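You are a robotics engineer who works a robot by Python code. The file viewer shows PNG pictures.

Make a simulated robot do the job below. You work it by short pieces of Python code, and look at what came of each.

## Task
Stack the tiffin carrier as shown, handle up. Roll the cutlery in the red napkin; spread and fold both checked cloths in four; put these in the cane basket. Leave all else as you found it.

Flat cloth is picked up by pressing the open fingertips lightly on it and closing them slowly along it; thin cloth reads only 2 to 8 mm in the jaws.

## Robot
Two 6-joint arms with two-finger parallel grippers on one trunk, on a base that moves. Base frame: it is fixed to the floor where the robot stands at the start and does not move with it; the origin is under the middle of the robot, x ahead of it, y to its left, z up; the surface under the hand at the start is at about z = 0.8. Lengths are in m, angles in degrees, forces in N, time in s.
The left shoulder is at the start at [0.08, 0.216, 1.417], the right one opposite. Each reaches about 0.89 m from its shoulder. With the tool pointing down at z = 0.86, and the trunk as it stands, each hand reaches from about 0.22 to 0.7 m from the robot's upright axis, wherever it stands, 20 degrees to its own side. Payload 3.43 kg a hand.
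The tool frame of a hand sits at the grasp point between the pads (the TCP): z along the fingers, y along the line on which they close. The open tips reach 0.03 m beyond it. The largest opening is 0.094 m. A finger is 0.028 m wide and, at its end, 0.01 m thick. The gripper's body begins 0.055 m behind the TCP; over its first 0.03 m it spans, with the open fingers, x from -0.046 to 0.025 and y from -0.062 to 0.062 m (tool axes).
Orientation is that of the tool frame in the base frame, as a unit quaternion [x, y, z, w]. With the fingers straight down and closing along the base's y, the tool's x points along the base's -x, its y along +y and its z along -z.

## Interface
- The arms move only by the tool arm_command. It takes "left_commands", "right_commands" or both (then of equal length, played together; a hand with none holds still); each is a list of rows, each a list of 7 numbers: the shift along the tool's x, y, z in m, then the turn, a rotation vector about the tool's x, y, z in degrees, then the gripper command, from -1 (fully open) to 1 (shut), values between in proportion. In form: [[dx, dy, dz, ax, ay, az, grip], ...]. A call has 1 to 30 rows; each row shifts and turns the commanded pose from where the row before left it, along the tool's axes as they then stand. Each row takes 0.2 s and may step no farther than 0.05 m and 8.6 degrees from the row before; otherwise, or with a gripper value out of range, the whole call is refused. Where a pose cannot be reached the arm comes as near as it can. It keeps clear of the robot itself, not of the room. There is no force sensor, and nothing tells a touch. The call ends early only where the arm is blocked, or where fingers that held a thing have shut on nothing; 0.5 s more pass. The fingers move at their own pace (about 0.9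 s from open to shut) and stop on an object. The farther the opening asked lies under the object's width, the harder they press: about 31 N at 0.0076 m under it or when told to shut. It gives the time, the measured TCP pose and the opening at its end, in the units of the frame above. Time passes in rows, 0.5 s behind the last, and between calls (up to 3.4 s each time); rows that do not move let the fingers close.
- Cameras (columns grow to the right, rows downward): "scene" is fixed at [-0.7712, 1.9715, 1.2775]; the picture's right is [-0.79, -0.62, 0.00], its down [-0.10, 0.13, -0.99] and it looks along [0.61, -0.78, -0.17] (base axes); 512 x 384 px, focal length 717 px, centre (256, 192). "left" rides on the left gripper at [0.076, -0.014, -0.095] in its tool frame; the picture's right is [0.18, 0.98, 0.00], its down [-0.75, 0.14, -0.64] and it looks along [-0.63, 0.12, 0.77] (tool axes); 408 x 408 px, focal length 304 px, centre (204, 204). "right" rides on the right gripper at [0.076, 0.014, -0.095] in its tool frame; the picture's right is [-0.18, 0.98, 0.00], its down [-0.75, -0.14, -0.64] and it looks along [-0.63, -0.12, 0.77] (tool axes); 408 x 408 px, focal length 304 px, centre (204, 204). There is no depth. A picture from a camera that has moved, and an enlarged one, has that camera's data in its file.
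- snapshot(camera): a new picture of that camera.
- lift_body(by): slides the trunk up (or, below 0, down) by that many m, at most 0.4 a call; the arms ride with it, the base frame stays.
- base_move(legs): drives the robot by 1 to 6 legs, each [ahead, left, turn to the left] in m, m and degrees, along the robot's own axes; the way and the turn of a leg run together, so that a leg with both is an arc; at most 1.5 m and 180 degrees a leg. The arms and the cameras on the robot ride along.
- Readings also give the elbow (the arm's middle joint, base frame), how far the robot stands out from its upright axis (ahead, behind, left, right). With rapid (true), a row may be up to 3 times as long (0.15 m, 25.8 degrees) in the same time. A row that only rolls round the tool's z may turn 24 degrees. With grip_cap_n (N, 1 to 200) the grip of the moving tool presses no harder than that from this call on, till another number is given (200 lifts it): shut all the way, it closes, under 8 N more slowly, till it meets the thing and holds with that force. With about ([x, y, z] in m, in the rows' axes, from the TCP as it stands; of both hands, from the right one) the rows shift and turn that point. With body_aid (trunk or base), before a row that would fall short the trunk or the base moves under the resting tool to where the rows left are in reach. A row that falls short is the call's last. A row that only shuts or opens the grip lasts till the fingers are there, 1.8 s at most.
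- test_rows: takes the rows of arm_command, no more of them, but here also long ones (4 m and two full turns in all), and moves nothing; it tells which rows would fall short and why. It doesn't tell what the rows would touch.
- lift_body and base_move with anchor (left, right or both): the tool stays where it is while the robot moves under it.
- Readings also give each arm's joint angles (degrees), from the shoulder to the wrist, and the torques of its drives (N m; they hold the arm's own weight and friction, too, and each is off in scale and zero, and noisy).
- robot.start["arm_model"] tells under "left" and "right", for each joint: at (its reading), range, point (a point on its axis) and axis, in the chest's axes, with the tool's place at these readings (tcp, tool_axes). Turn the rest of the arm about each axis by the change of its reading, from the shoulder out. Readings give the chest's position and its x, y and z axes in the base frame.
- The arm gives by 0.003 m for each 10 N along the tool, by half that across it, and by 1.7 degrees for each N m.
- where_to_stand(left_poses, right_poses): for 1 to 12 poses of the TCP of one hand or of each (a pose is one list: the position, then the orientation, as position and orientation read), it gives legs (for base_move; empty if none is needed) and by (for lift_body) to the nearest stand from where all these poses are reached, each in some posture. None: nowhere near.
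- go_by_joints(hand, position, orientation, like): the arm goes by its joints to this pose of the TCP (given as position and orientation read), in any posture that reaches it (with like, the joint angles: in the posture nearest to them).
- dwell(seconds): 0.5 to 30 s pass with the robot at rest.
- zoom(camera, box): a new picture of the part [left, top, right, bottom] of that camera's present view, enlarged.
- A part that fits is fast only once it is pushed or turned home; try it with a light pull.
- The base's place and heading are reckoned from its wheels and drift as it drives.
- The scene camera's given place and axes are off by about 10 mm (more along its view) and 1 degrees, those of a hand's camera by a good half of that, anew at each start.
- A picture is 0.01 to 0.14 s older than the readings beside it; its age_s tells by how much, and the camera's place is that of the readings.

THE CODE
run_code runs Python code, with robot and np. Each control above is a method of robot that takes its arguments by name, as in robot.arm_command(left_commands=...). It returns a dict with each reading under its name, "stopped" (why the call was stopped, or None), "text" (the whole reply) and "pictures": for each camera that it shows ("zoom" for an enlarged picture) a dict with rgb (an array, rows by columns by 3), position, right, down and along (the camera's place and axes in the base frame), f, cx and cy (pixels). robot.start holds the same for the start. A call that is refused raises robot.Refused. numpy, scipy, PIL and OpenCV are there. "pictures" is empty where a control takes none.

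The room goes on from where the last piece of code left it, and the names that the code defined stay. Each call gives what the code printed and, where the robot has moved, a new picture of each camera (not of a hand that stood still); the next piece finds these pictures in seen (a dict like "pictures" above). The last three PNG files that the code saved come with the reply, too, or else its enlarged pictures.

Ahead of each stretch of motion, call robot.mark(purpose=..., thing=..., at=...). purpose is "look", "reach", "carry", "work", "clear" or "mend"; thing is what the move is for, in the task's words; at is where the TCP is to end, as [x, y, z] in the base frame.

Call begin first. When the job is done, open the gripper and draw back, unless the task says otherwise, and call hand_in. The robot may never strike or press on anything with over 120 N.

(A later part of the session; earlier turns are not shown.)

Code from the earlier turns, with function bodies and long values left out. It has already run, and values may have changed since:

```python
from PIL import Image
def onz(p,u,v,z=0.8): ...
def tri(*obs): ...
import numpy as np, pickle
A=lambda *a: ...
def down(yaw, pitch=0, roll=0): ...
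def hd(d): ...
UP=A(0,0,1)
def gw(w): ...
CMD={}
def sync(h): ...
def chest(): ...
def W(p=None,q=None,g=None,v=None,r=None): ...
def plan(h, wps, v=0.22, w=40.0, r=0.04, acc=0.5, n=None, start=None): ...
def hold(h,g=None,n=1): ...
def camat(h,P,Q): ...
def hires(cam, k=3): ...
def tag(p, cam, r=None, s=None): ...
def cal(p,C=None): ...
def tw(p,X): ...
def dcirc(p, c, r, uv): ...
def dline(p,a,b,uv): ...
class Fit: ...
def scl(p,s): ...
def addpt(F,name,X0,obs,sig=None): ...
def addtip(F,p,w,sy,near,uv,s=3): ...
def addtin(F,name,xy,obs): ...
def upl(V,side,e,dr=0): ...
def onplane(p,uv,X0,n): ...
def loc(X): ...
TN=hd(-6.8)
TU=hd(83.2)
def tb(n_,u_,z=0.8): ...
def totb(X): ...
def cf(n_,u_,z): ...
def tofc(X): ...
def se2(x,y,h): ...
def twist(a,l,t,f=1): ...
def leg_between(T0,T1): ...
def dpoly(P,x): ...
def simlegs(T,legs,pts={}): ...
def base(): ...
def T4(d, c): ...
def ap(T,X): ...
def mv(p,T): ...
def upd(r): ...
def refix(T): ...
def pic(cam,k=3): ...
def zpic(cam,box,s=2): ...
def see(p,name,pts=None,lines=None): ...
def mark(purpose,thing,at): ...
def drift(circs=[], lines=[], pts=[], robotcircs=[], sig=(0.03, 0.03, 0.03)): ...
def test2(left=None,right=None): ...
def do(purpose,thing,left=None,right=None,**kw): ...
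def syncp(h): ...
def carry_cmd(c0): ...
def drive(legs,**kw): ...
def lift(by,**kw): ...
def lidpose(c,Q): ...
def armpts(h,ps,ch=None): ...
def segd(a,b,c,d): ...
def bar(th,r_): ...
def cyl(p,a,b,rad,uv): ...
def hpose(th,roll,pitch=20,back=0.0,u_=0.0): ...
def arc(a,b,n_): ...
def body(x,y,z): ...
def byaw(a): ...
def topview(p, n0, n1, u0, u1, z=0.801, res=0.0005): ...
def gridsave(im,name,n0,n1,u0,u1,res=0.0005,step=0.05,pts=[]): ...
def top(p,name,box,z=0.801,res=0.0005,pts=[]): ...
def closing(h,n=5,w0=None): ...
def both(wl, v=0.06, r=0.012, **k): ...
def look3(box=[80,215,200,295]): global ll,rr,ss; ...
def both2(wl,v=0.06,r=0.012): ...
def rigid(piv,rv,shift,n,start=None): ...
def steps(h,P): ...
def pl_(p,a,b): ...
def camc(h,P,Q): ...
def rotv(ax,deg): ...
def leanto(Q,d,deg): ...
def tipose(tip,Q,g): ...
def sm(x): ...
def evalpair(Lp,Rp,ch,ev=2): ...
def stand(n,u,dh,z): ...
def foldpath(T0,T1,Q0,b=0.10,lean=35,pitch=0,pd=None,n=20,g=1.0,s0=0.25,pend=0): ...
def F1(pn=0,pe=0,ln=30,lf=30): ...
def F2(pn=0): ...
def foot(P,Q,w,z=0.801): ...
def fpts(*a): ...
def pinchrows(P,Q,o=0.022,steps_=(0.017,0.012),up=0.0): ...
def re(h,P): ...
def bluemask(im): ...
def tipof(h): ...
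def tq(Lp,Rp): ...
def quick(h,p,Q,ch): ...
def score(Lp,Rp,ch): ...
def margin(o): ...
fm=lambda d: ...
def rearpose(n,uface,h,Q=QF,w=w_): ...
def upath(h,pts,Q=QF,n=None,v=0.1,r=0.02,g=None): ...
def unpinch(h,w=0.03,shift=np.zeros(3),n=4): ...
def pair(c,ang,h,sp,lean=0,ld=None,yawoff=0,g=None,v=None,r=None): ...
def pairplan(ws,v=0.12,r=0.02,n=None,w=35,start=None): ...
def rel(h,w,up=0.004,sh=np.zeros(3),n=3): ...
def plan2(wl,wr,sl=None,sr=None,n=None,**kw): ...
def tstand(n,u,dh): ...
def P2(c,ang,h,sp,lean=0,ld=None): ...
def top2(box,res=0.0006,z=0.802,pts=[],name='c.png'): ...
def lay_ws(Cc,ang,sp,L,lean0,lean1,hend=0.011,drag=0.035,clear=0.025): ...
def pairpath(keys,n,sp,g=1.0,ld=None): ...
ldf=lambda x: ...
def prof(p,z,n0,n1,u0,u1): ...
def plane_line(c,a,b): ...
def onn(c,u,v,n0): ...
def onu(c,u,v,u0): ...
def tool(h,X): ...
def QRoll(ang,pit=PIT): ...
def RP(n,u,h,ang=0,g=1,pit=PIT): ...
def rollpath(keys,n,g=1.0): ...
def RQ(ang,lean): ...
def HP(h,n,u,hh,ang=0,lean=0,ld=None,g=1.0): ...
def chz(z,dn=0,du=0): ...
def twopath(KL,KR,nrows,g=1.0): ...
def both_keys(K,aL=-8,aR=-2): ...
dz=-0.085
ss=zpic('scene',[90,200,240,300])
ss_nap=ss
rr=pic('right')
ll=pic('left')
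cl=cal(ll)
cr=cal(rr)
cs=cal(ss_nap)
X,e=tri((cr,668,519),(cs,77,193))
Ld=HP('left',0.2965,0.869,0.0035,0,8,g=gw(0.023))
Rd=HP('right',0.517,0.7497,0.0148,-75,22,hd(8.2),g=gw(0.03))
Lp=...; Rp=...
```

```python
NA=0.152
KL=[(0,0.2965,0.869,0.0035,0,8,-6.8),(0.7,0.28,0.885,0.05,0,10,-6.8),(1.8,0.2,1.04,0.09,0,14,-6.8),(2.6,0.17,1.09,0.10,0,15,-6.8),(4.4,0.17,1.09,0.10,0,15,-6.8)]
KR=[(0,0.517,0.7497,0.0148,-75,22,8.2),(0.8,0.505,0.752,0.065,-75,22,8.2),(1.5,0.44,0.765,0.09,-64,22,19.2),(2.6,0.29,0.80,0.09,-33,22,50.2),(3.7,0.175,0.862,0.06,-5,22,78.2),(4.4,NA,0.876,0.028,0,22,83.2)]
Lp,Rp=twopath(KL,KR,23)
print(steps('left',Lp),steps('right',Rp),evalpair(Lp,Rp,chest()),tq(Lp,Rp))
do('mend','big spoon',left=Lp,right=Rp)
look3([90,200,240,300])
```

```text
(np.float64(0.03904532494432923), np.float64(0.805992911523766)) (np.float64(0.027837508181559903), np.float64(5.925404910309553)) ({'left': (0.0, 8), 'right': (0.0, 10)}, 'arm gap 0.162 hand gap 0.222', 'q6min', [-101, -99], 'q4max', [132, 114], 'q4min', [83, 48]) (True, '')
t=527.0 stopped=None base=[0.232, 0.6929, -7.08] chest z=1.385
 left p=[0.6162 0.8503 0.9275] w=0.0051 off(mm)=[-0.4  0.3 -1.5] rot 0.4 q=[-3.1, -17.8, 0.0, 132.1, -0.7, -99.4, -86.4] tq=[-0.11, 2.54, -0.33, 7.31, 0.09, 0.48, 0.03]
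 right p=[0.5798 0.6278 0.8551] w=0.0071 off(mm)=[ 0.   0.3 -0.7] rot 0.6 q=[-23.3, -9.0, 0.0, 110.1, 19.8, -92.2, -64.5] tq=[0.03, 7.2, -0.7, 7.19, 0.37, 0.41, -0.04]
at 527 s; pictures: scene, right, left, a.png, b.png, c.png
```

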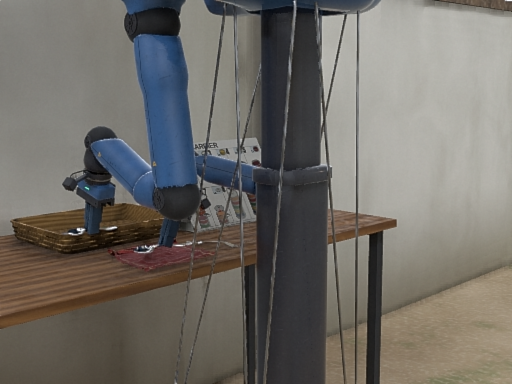

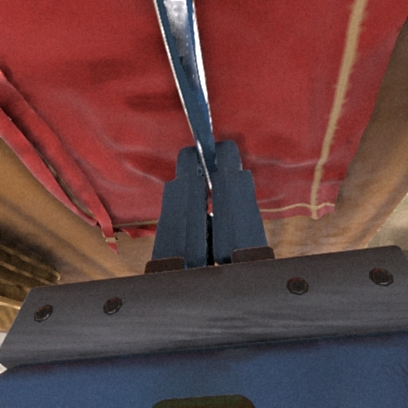

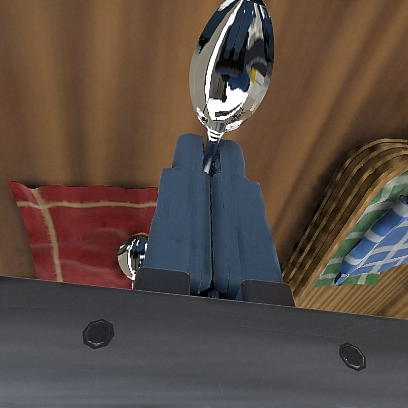

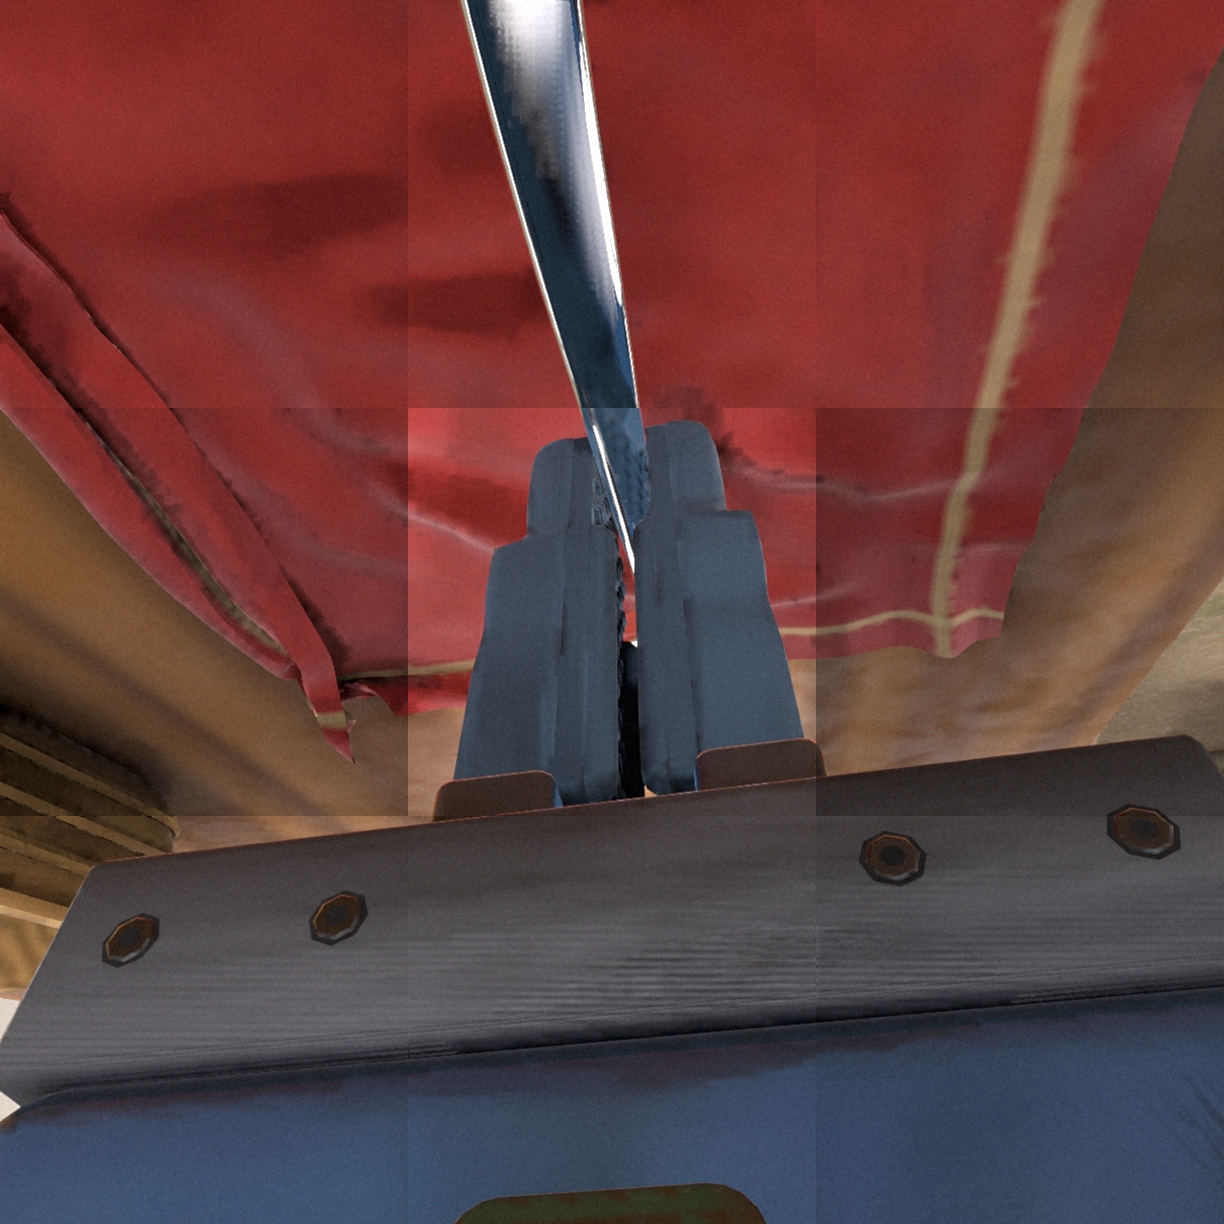

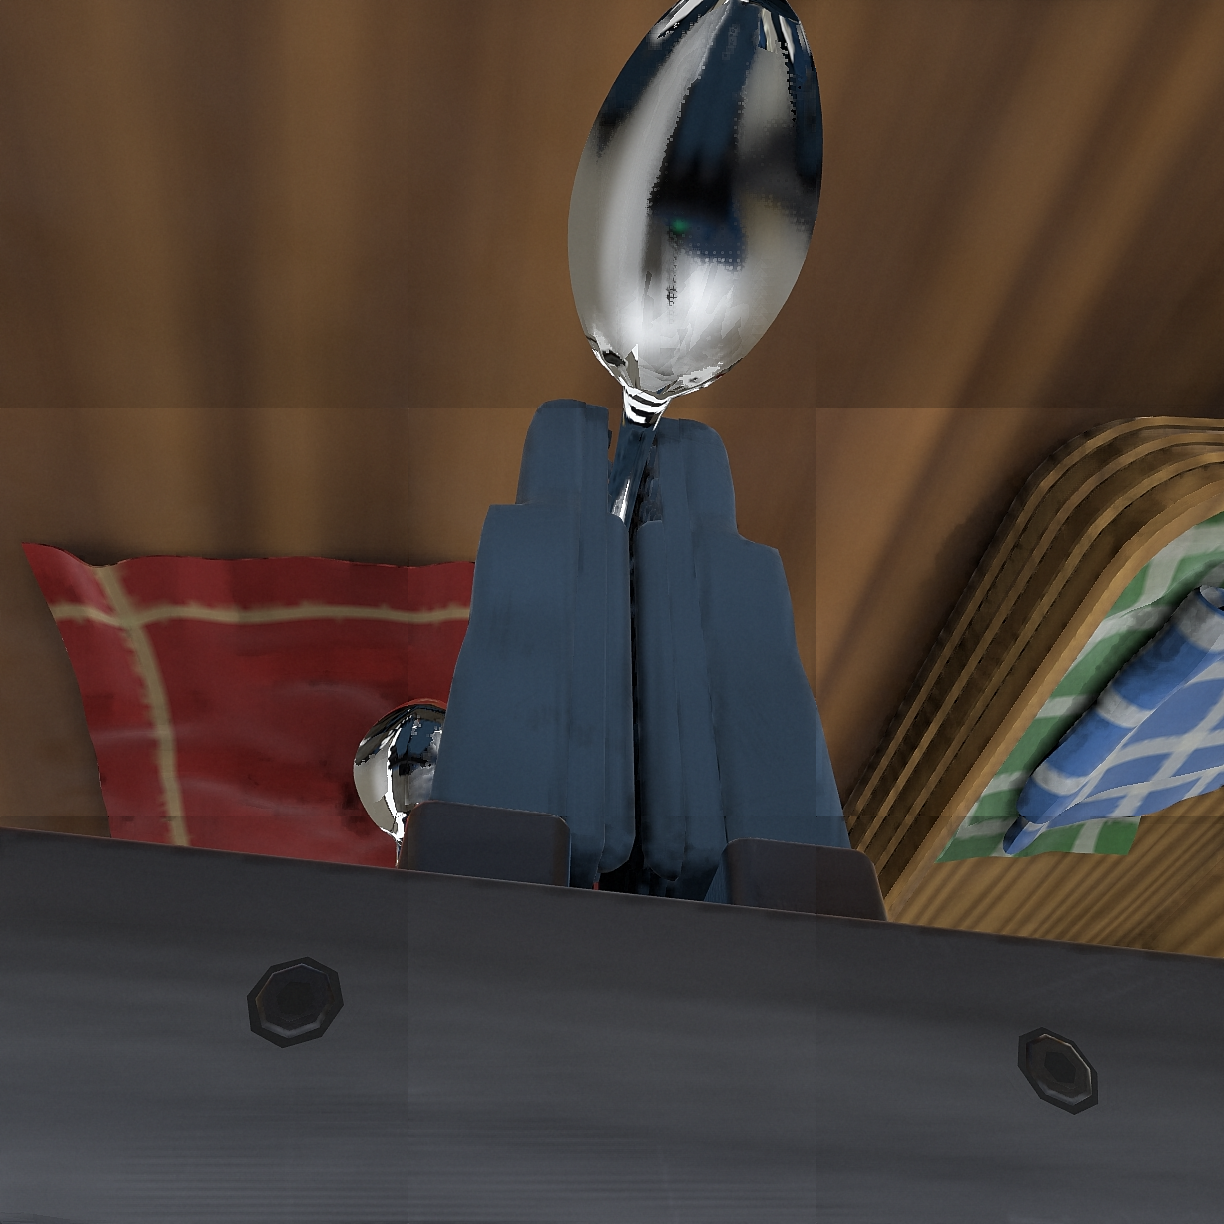

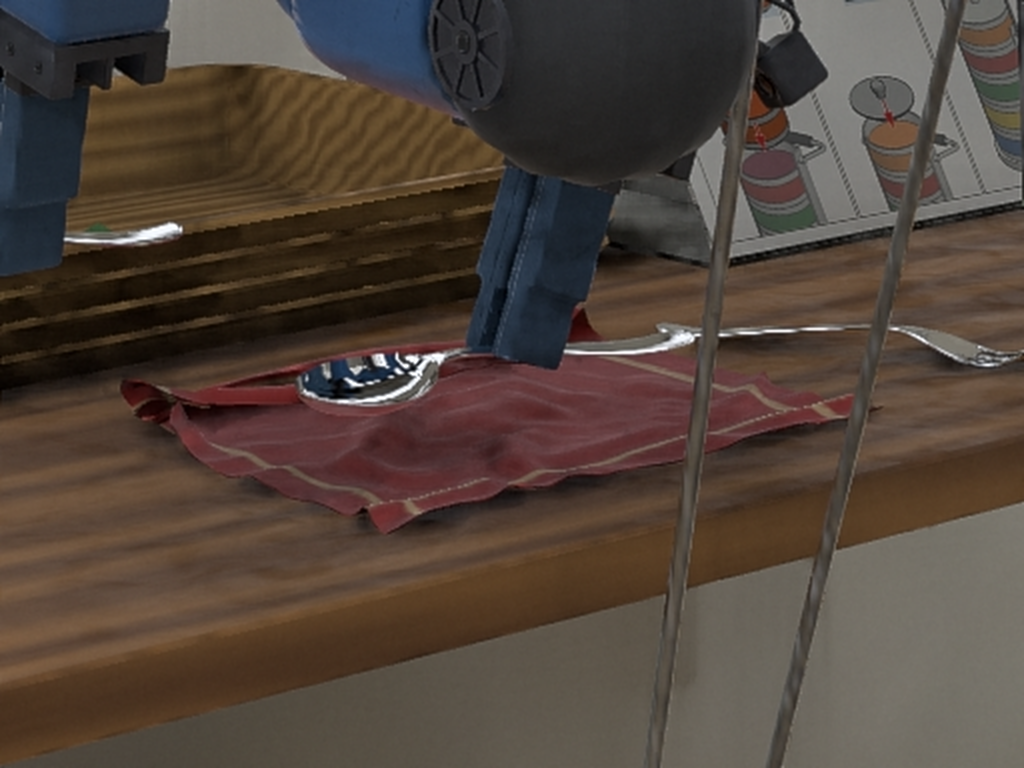

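```python
cl=cal(ll);cr=cal(rr);cs=cal(ss)
print('tip',onn(cs,298,380,NA),onn(cl,420,700,NA), totb(onz(cl,420,700,0.835)),'end',onn(cs,695,337,NA))
for px in ((22,544),(200,557),(450,562),(110,836)): print('L',totb(onz(cl,*px,0.803)))
for px in ((1220,55),(1100,380),(1002,635),(800,660),(400,714),(352,763),(340,682)): print('R',totb(onz(cr,*px,0.803)))
X,e=tri((cr,352,763),(cs,124,381)); print('far-left corner',totb(X),e)
```

```text
tip [0.152  0.9814 0.8375] [0.152  0.9853 0.8393] [0.1527 0.9808 0.835 ] end [0.152  0.7858 0.8218]
L [0.0589 1.0095 0.803 ]
L [0.0982 1.0052 0.803 ]
L [0.163 1.003 0.803]
L [0.0613 0.891  0.803 ]
R [0.0649 0.832  0.803 ]
R [0.0626 0.8944 0.803 ]
R [0.0598 1.0015 0.803 ]
R [0.1185 0.9999 0.803 ]
R [0.2428 0.9997 0.803 ]
R [0.2731 1.0337 0.803 ]
R [0.2507 0.9731 0.803 ]
far-left corner [0.2538 0.9915 0.8213] [0.0005939003883330403, 0.0005939003883330227]
at 527 s; pictures: none, as the robot has not moved
```

```python
Rd=HP('right',NA,0.865,0.0092,0,22,TU)
R0_=plan('right',[W(Rd[0]+UP*0.008,Rd[1]),W(*Rd,v=0.04)],v=0.08,r=0.005)
do('mend','big spoon',right=R0_+rel('right',0.007,0,n=1)[:0])
do('mend','big spoon',right=hold('right',gw(0.022),1))
fdir=A([0.2409-0.1375,0.7285-0.684]); fdir/=np.linalg.norm(fdir); fang=-90+np.degrees(np.arctan2(fdir[1],fdir[0])); print(fdir,fang)
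fg=A([0.1375,0.684])+fdir*0.022
Rh=HP('right',fg[0],fg[1],0.05,fang,0,g=gw(0.03))
wr=[W(CMD['right'][0]+UP*0.045-TU*0.012,None,gw(0.026),v=0.12),W(Rh[0]+UP*0.012+TU*0.05,HP('right',0,0,0,fang*0.7,6,TU)[1]),W(*Rh)]
Lh=HP('left',NA,0.893,0.036,0,8)
wl=[W(CMD['left'][0]-TU*0.04+UP*0.0,None,v=0.05),W(Lh[0]+UP*0.03+TU*0.02,Lh[1]),W(*Lh)]
Lp,Rp=plan2(wl,wr,v=0.16,r=0.03)
print(len(Lp),steps('left',Lp),steps('right',Rp),evalpair(Lp,Rp,chest()),tq(Lp,Rp))
do('mend','fork and teaspoon',left=Lp,right=Rp)
look3([110,210,260,290])
```

```text
t=527.8 stopped=None base=[0.232, 0.6928, -7.08] chest z=1.385
 left p=[0.6163 0.8503 0.9274] w=0.0051 off(mm)=[-0.3  0.3 -1.6] rot 0.4 q=[-3.1, -17.8, 0.0, 132.1, -0.7, -99.4, -86.4] tq=[-0.01, 2.56, -0.14, 7.53, 0.12, 0.5, 0.0]
 right p=[0.5786 0.6168 0.8371] w=0.0071 off(mm)=[0.1 0.2 0.1] rot 0.5 q=[-21.2, -9.9, 0.0, 107.7, 20.2, -89.7, -67.5] tq=[-0.2, 6.94, -0.45, 6.83, 0.26, 0.38, -0.12]
t=528.6 stopped=None base=[0.232, 0.6929, -7.08] chest z=1.385
 left p=[0.6162 0.8503 0.9274] w=0.0051 off(mm)=[-0.4  0.3 -1.6] rot 0.4 q=[-3.1, -17.8, 0.0, 132.1, -0.7, -99.4, -86.4] tq=[-0.01, 2.73, -0.15, 7.43, 0.07, 0.47, 0.05]
 right p=[0.5787 0.6169 0.8366] w=0.0221 off(mm)=[ 0.2  0.3 -0.4] rot 0.2 q=[-21.1, -9.8, 0.0, 107.5, 20.3, -89.7, -67.9] tq=[0.04, 6.03, -1.24, 7.51, 0.33, 0.27, -0.04]
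[0.9185 0.3953] -66.7145268825068
16 (np.float64(0.02139174719246492), np.float64(1.0566329569217496)) (np.float64(0.021466721756548016), np.float64(5.511012619016985)) ({'left': (0.0, 2), 'right': (0.0, 10)}, 'arm gap 0.203 hand gap 0.200', 'q6min', [-104, -109], 'q4max', [132, 120], 'q4min', [111, 110]) (True, '')
t=532.3 stopped=None base=[0.232, 0.6929, -7.08] chest z=1.385
 left p=[0.5784 0.6555 0.8644] w=0.0051 off(mm)=[-0.6 -0.6 -1.3] rot 0.4 q=[-41.3, -5.5, 0.0, 110.6, -5.4, -98.7, -49.3] tq=[0.47, 6.22, -0.23, 7.81, 0.04, 0.23, 0.02]
 right p=[0.5646 0.4565 0.8794] w=0.0289 off(mm)=[-0.5  0.5 -0.6] rot 0.4 q=[-4.5, -10.9, 0.0, 118.8, -0.2, -108.2, -19.0] tq=[-0.65, 5.85, -0.92, 7.07, -0.15, -0.06, 0.03]
at 532 s; pictures: scene, right, left, a.png, b.png, c.png
```

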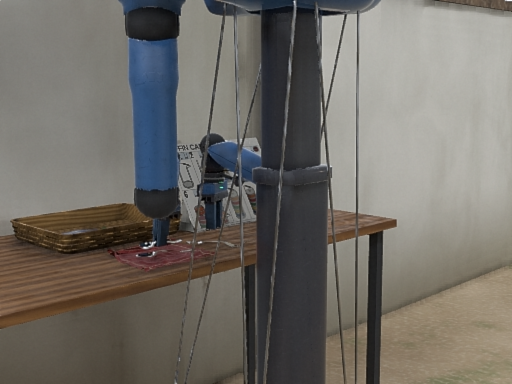

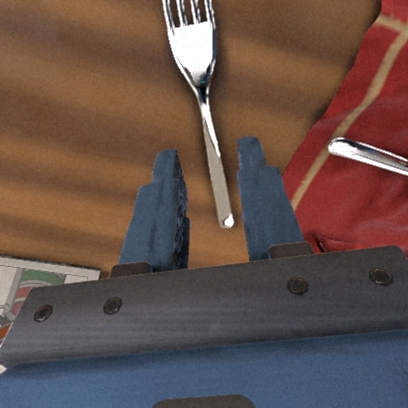

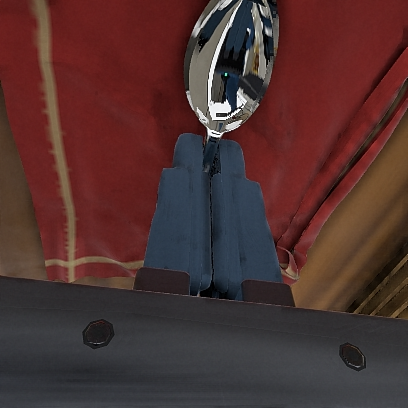

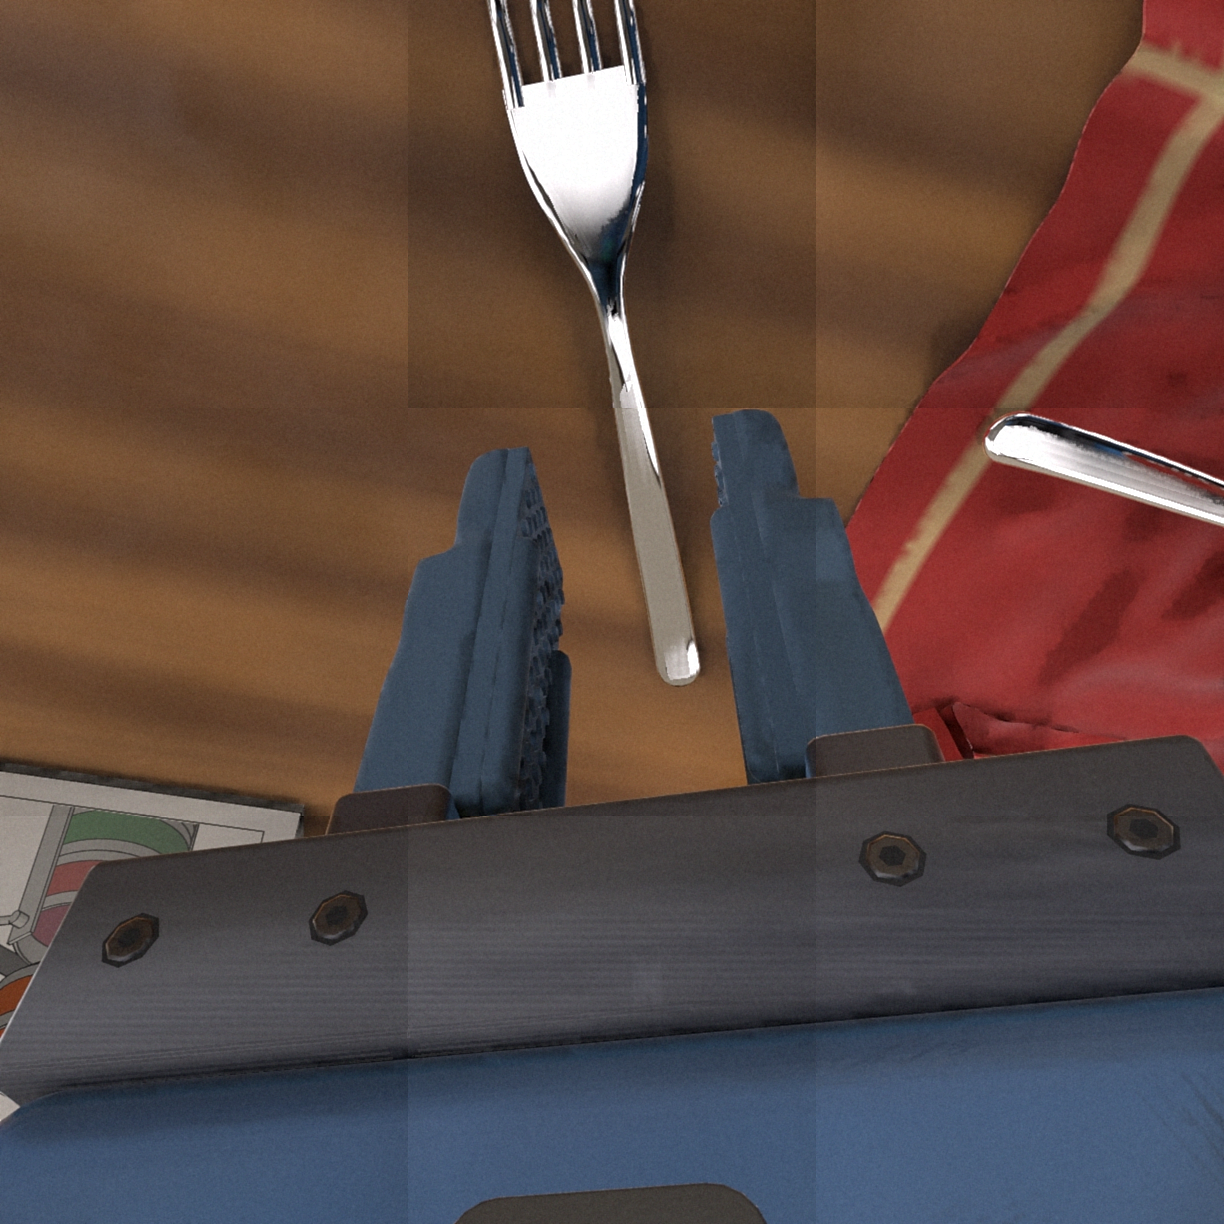

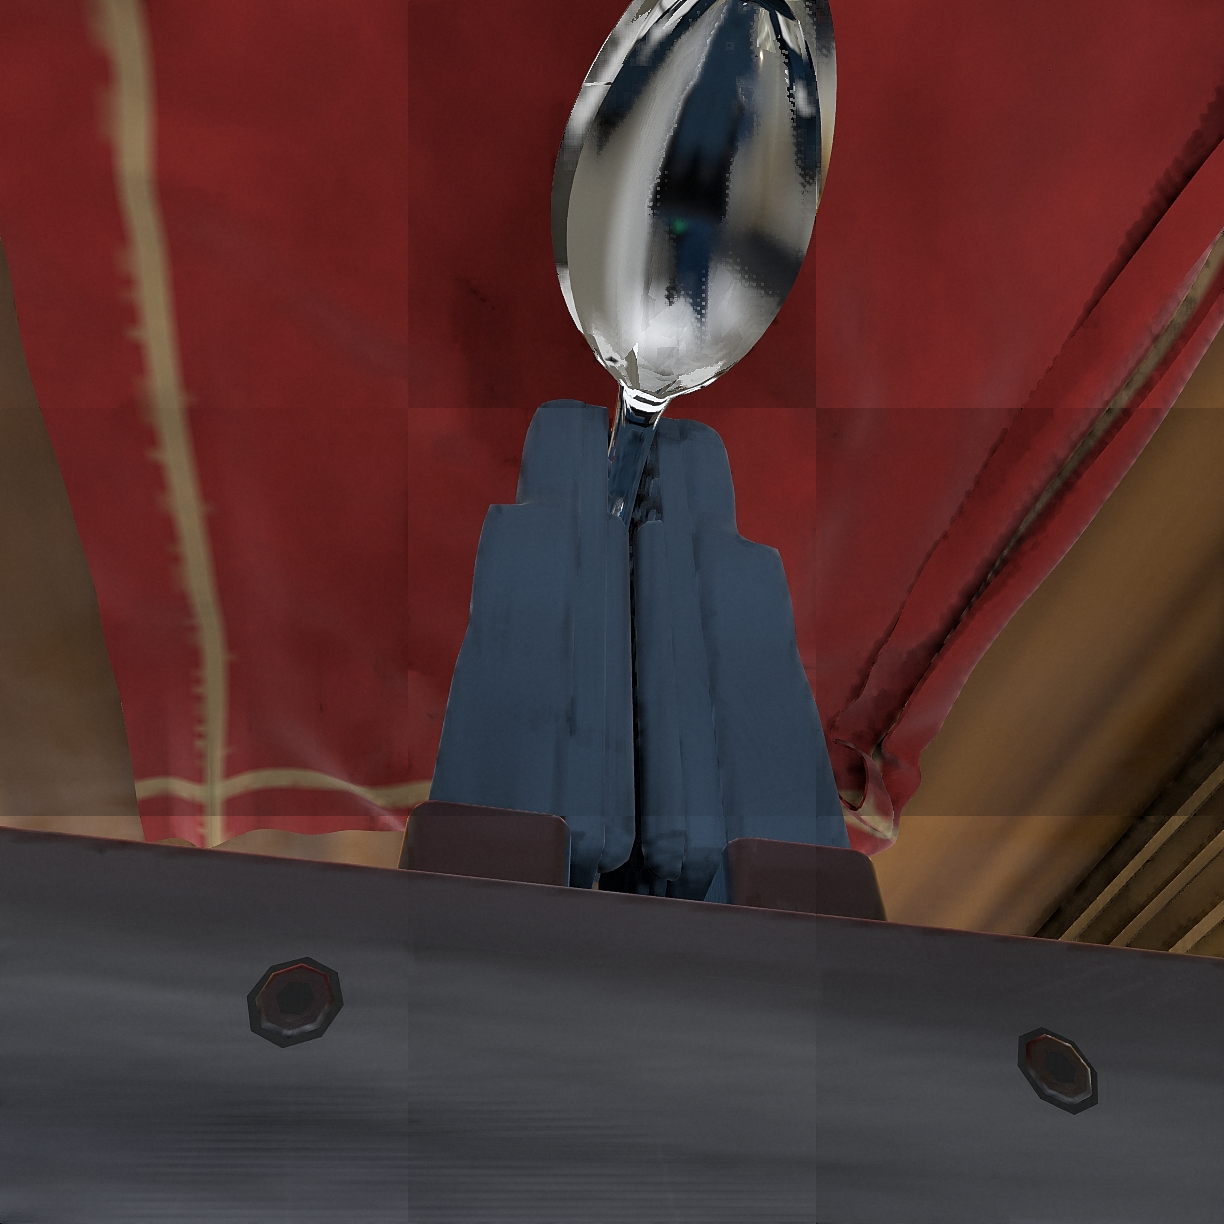

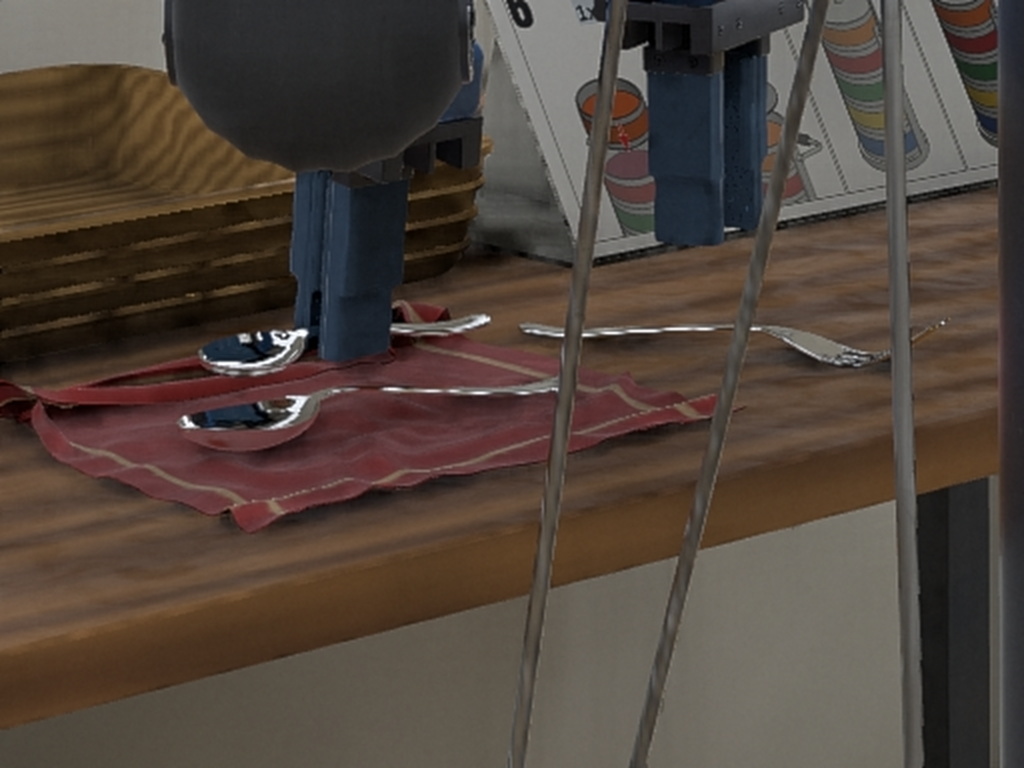

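```python
cl=cal(ll);cr=cal(rr);cs=cal(ss)
print('big tip',onn(cs,178,425,NA),'neck',onn(cs,330,392,NA),'end',totb(onz(cr,987,437,0.806)))
print('ts tip',onn(cs,198,355,NA),'neck',onn(cs,312,331,NA),'bottom',onn(cs,250,376,NA),'end',onn(cs,490,318,NA),'finger',onn(cs,325,360,NA-0.012))
print('big rim',totb(onz(cl,552,200,0.814)),totb(onz(cl,836,100,0.814)),'ts rim',totb(onz(cl,568,230,0.8445)),totb(onz(cl,823,150,0.8445)))
for px,z in (((610,305),0.812),((630,400),0.811),((660,570),0.806),((681,683),0.803),((575,78),0.803)): print('fork',totb(onz(cr,*px,z)))
print('tines',totb(onz(cs,945,320,0.815)))
print('nap right',totb(onz(cr,1143,10,0.803)),totb(onz(cr,975,340,0.803)),totb(onz(cr,850,520,0.803)))
```

```text
big tip [0.152  0.9744 0.8188] neck [0.152  0.9021 0.8191] end [0.1498 0.7712 0.806 ]
ts tip [0.152  0.9642 0.8443] neck [0.152  0.9101 0.8448] bottom [0.152  0.9402 0.832 ] end [0.152  0.8213 0.8355] finger [0.14   0.9132 0.8357]
big rim [0.139  0.9269 0.814 ] [0.1758 0.9455 0.814 ] ts rim [0.1372 0.9327 0.8445] [0.1638 0.9451 0.8445]
fork [0.138  0.6844 0.812 ]
fork [0.1566 0.6929 0.811 ]
fork [0.2003 0.7111 0.806 ]
fork [0.2376 0.7271 0.803 ]
fork [0.1038 0.6703 0.803 ]
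tines [0.0827 0.633  0.815 ]
nap right [0.0727 0.7607 0.803 ] [0.1313 0.7599 0.803 ] [0.1782 0.7517 0.803 ]
at 532 s; pictures: none, as the robot has not moved
```

```python
Ql=leanto(leanto(down(-96.8),TN,5),-TU,6); Ld=tipose(tb(NA+0.005,0.892,0.8245),Ql,1.0)
Rd=HP('right',0.158,0.6932,0.003,fang,0,g=gw(0.028))
Lp,Rp=plan2([W(*Ld,v=0.03)],[W(Rd[0]+UP*0.012,Rd[1]),W(*Rd,v=0.05)],v=0.1,r=0.005)
do('mend','teaspoon and fork',left=Lp,right=Rp)
do('mend','teaspoon and fork',left=hold('left',gw(0.02),1),right=hold('right',1.0,1),grip_cap_n=20)
look3([110,210,260,290])
```

```text
t=534.2 stopped=None base=[0.232, 0.6928, -7.08] chest z=1.385
 left p=[0.5857 0.6574 0.8532] w=0.0051 off(mm)=[-0.  0. -1.] rot 0.3 q=[-36.0, -5.7, 0.0, 108.8, 1.7, -95.5, -52.8] tq=[-0.15, 6.13, -0.39, 7.68, 0.14, 0.28, 0.04]
 right p=[0.5653 0.4566 0.8327] w=0.0289 off(mm)=[-0.1  0.1 -0.3] rot 0.4 q=[-4.5, -11.7, 0.0, 111.1, -0.2, -99.6, -19.0] tq=[-0.51, 5.18, -0.48, 7.22, -0.07, 0.03, -0.05]
t=535.8 stopped=None base=[0.232, 0.6929, -7.08] chest z=1.385
 left p=[0.5856 0.6574 0.8531] w=0.0201 off(mm)=[-0.1  0.  -1.1] rot 0.3 q=[-36.0, -5.8, 0.0, 108.8, 1.7, -95.5, -52.8] tq=[-0.03, 6.34, -0.39, 7.42, 0.15, 0.28, 0.05]
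 right p=[0.5652 0.4566 0.833 ] w=0.0068 off(mm)=[-0.2  0.1 -0. ] rot 0.4 q=[-4.5, -11.7, 0.0, 111.1, -0.2, -99.7, -19.0] tq=[-0.04, 5.9, -1.1, 7.21, -0.14, 0.17, -0.1]
at 536 s; pictures: scene, right, left, a.png, b.png, c.png
```

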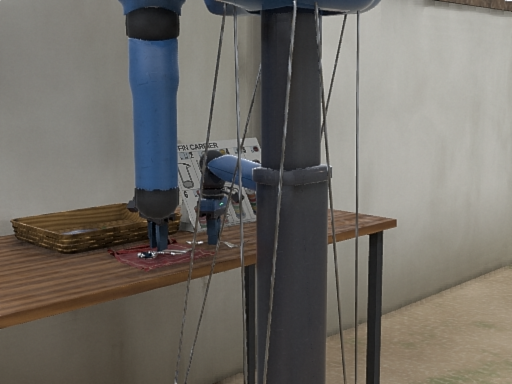

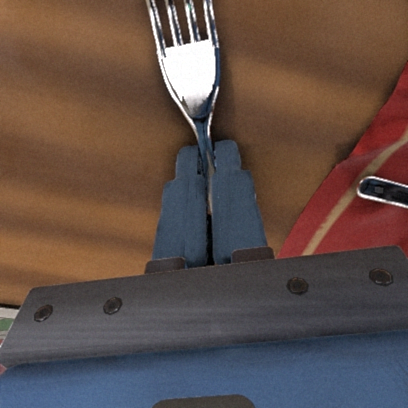

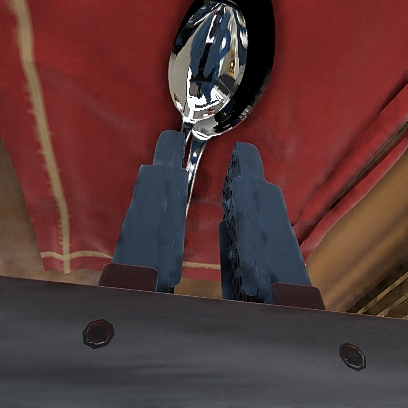

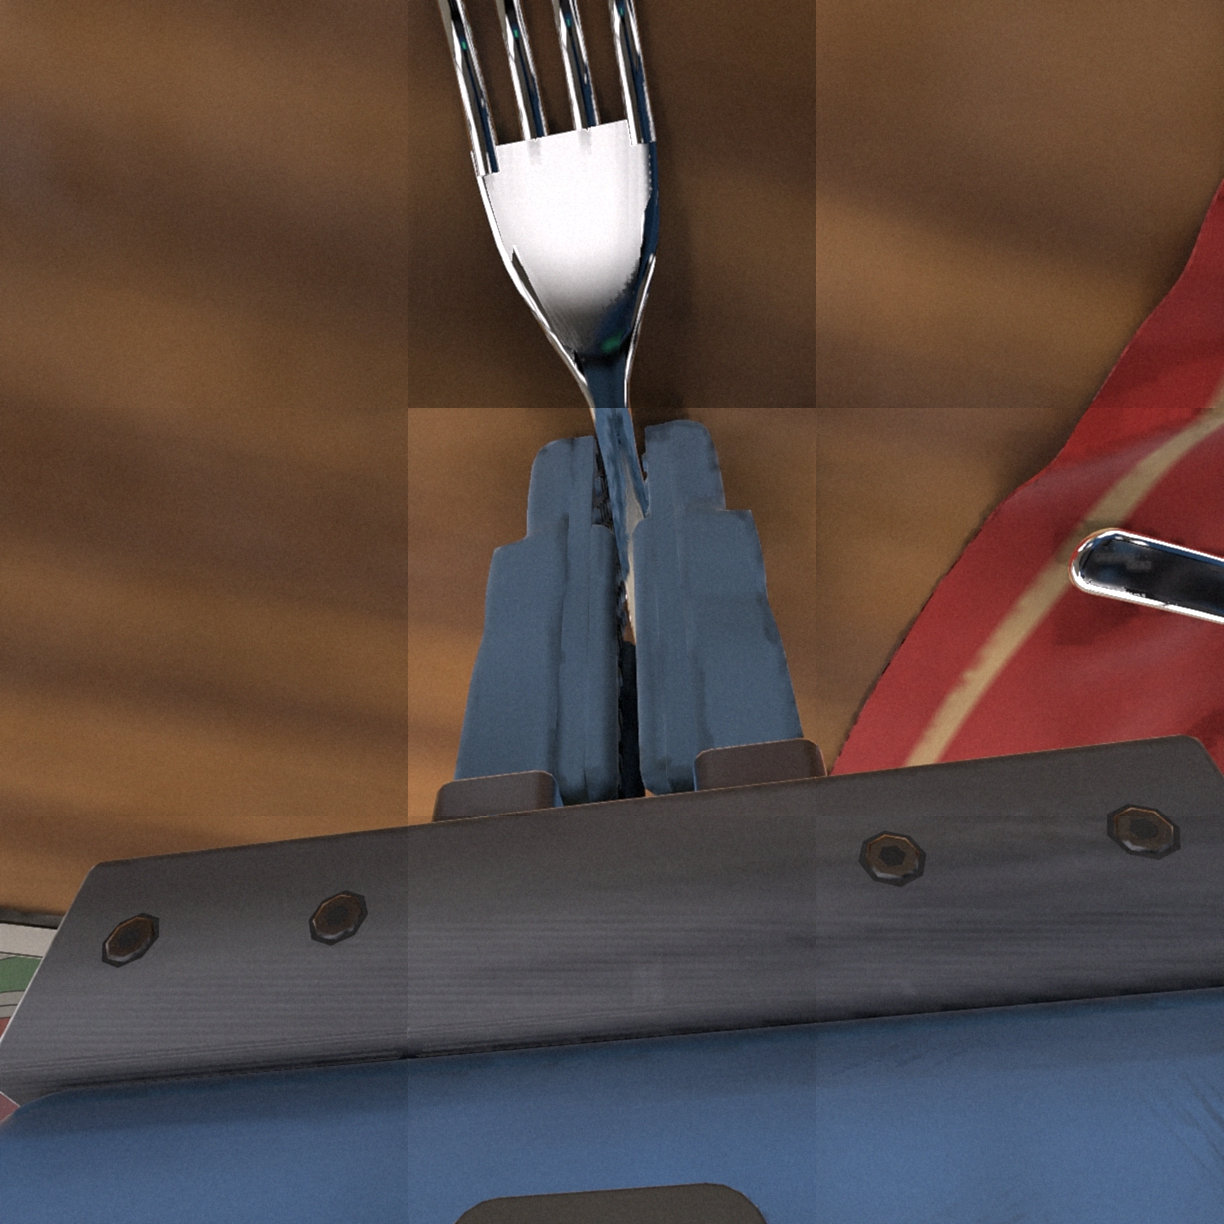

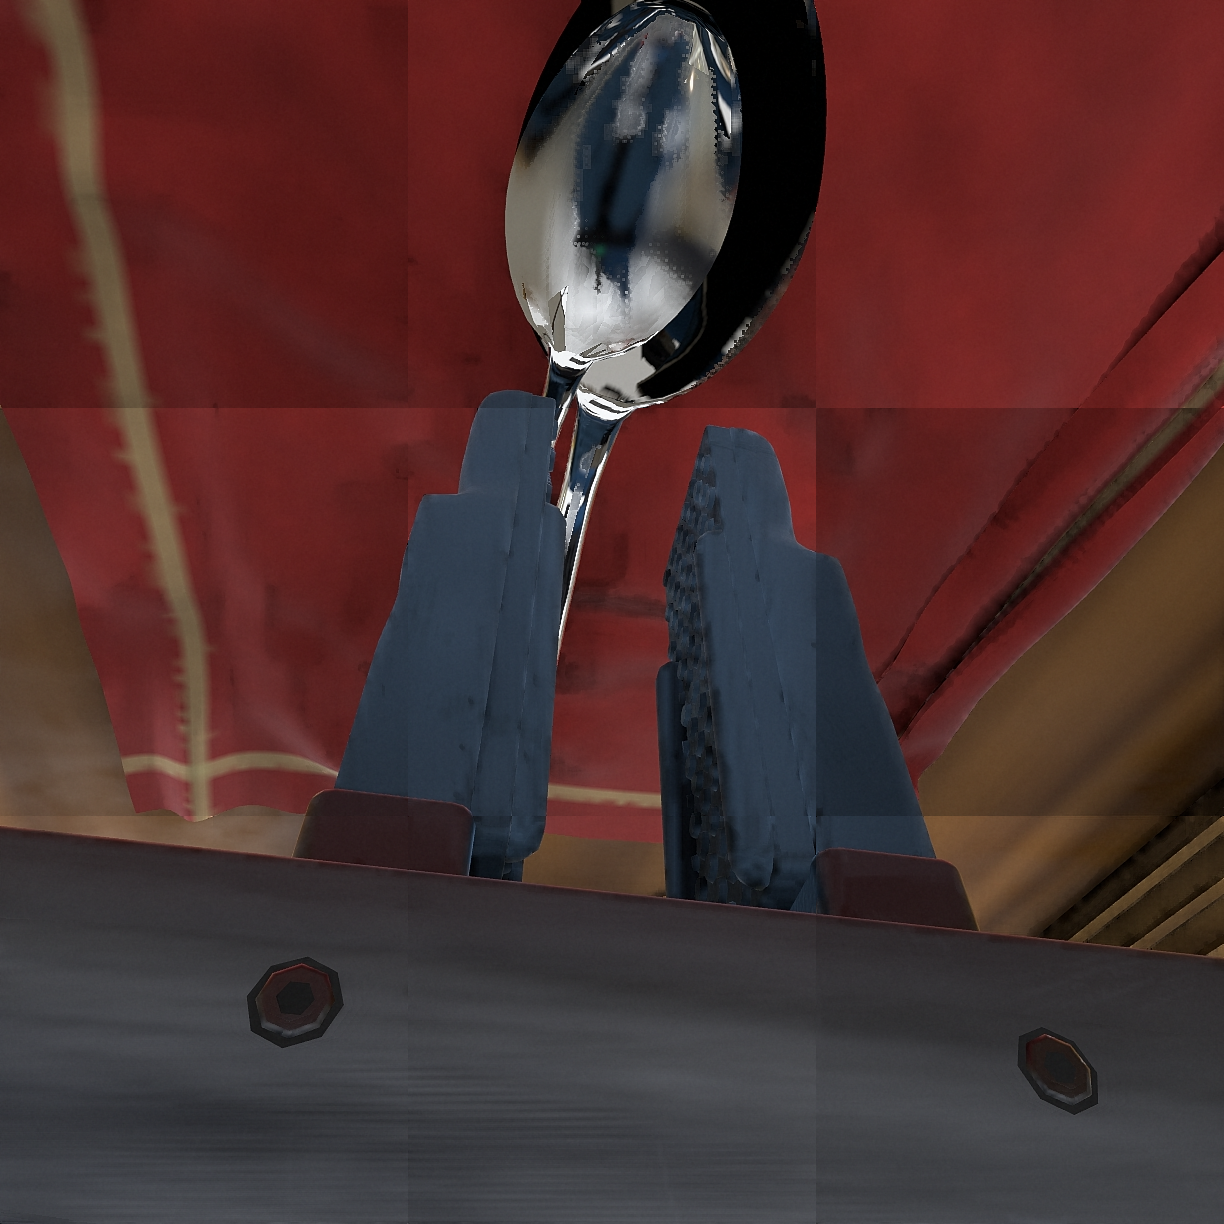

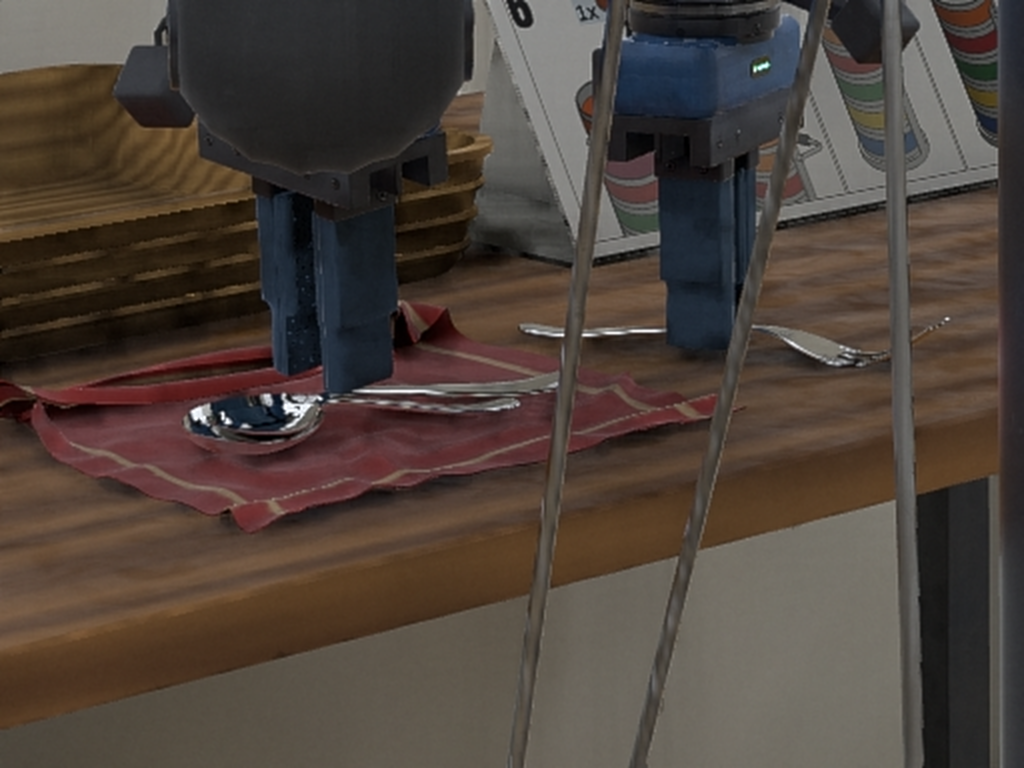

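```python
p,Q,g=CMD['left']
Lh=HP('left',0.135,1.11,0.075,0,12,g=gw(0.045))
KR=[(0,0.158,0.6932,0.003,fang,0,0),(0.7,0.16,0.70,0.038,fang-5,0,0),(2.0,0.17,0.77,0.052,-122,0,0),(3.2,0.157,0.855,0.05,-172,0,0),(3.9,0.153,0.876,0.038,-180,0,0)]
Rp=twopath(KR,KR,21)[1]
Lp=plan('left',[W(p+UP*0.035+TU*0.01,None,gw(0.024),v=0.12),W(*Lh)],v=0.2,r=0.03); Lp=Lp+[Lp[-1]]*(len(Rp)-len(Lp))
print(len(Lp),steps('left',Lp),steps('right',Rp),evalpair(Lp,Rp,chest()),tq(Lp,Rp))
do('mend','fork',left=Lp,right=Rp)
look3([110,210,260,290])
```

```text
21 (np.float64(0.0362628300712819), np.float64(1.614483352648618)) (np.float64(0.015325460515431995), np.float64(9.165568998311253)) ({'left': (0.0, 4), 'right': (0.0, 20)}, 'arm gap 0.223 hand gap 0.210', 'q6min', [-102, -109], 'q4max', [132, 117], 'q4min', [111, 108]) (True, '')
Traceback (most recent call last):
  File "code236", line 7, in <module>
    do('mend','fork',left=Lp,right=Rp)
    ~~^^^^^^^^^^^^^^^^^^^^^^^^^^^^^^^^
Refused: row 9 steps farther than a row can; nothing moved
at 536 s; pictures: scene
```

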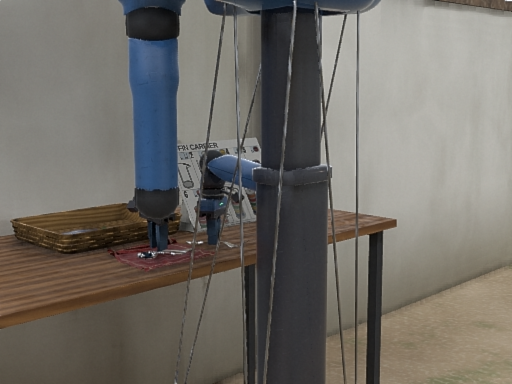

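```python
Rp=twopath(KR,KR,24)[1]; Lp=Lp+[Lp[-1]]*(len(Rp)-len(Lp))
print(steps('right',Rp))
do('mend','fork',left=Lp,right=Rp)
look3([110,210,260,290])
```

```text
(np.float64(0.013417685093489631), np.float64(8.047925677932955))
t=541.1 stopped=None base=[0.232, 0.6929, -7.08] chest z=1.385
 left p=[0.5852 0.8743 0.9028] w=0.0442 off(mm)=[-0.5  0.5 -1.5] rot 0.3 q=[2.2, -23.1, 0.0, 131.7, 0.7, -96.5, -91.7] tq=[0.04, 0.96, -0.21, 7.45, 0.16, 0.39, 0.07]
 right p=[0.5825 0.6384 0.8676] w=0.0068 off(mm)=[ 0.4 -0.2 -0.4] rot 0.3 q=[-36.7, -1.5, 0.0, 107.4, -0.2, -106.1, 126.1] tq=[-0.27, 8.9, -0.64, 7.3, 0.09, 0.28, -0.04]
at 541 s; pictures: scene, right, left, a.png, b.png, c.png
```

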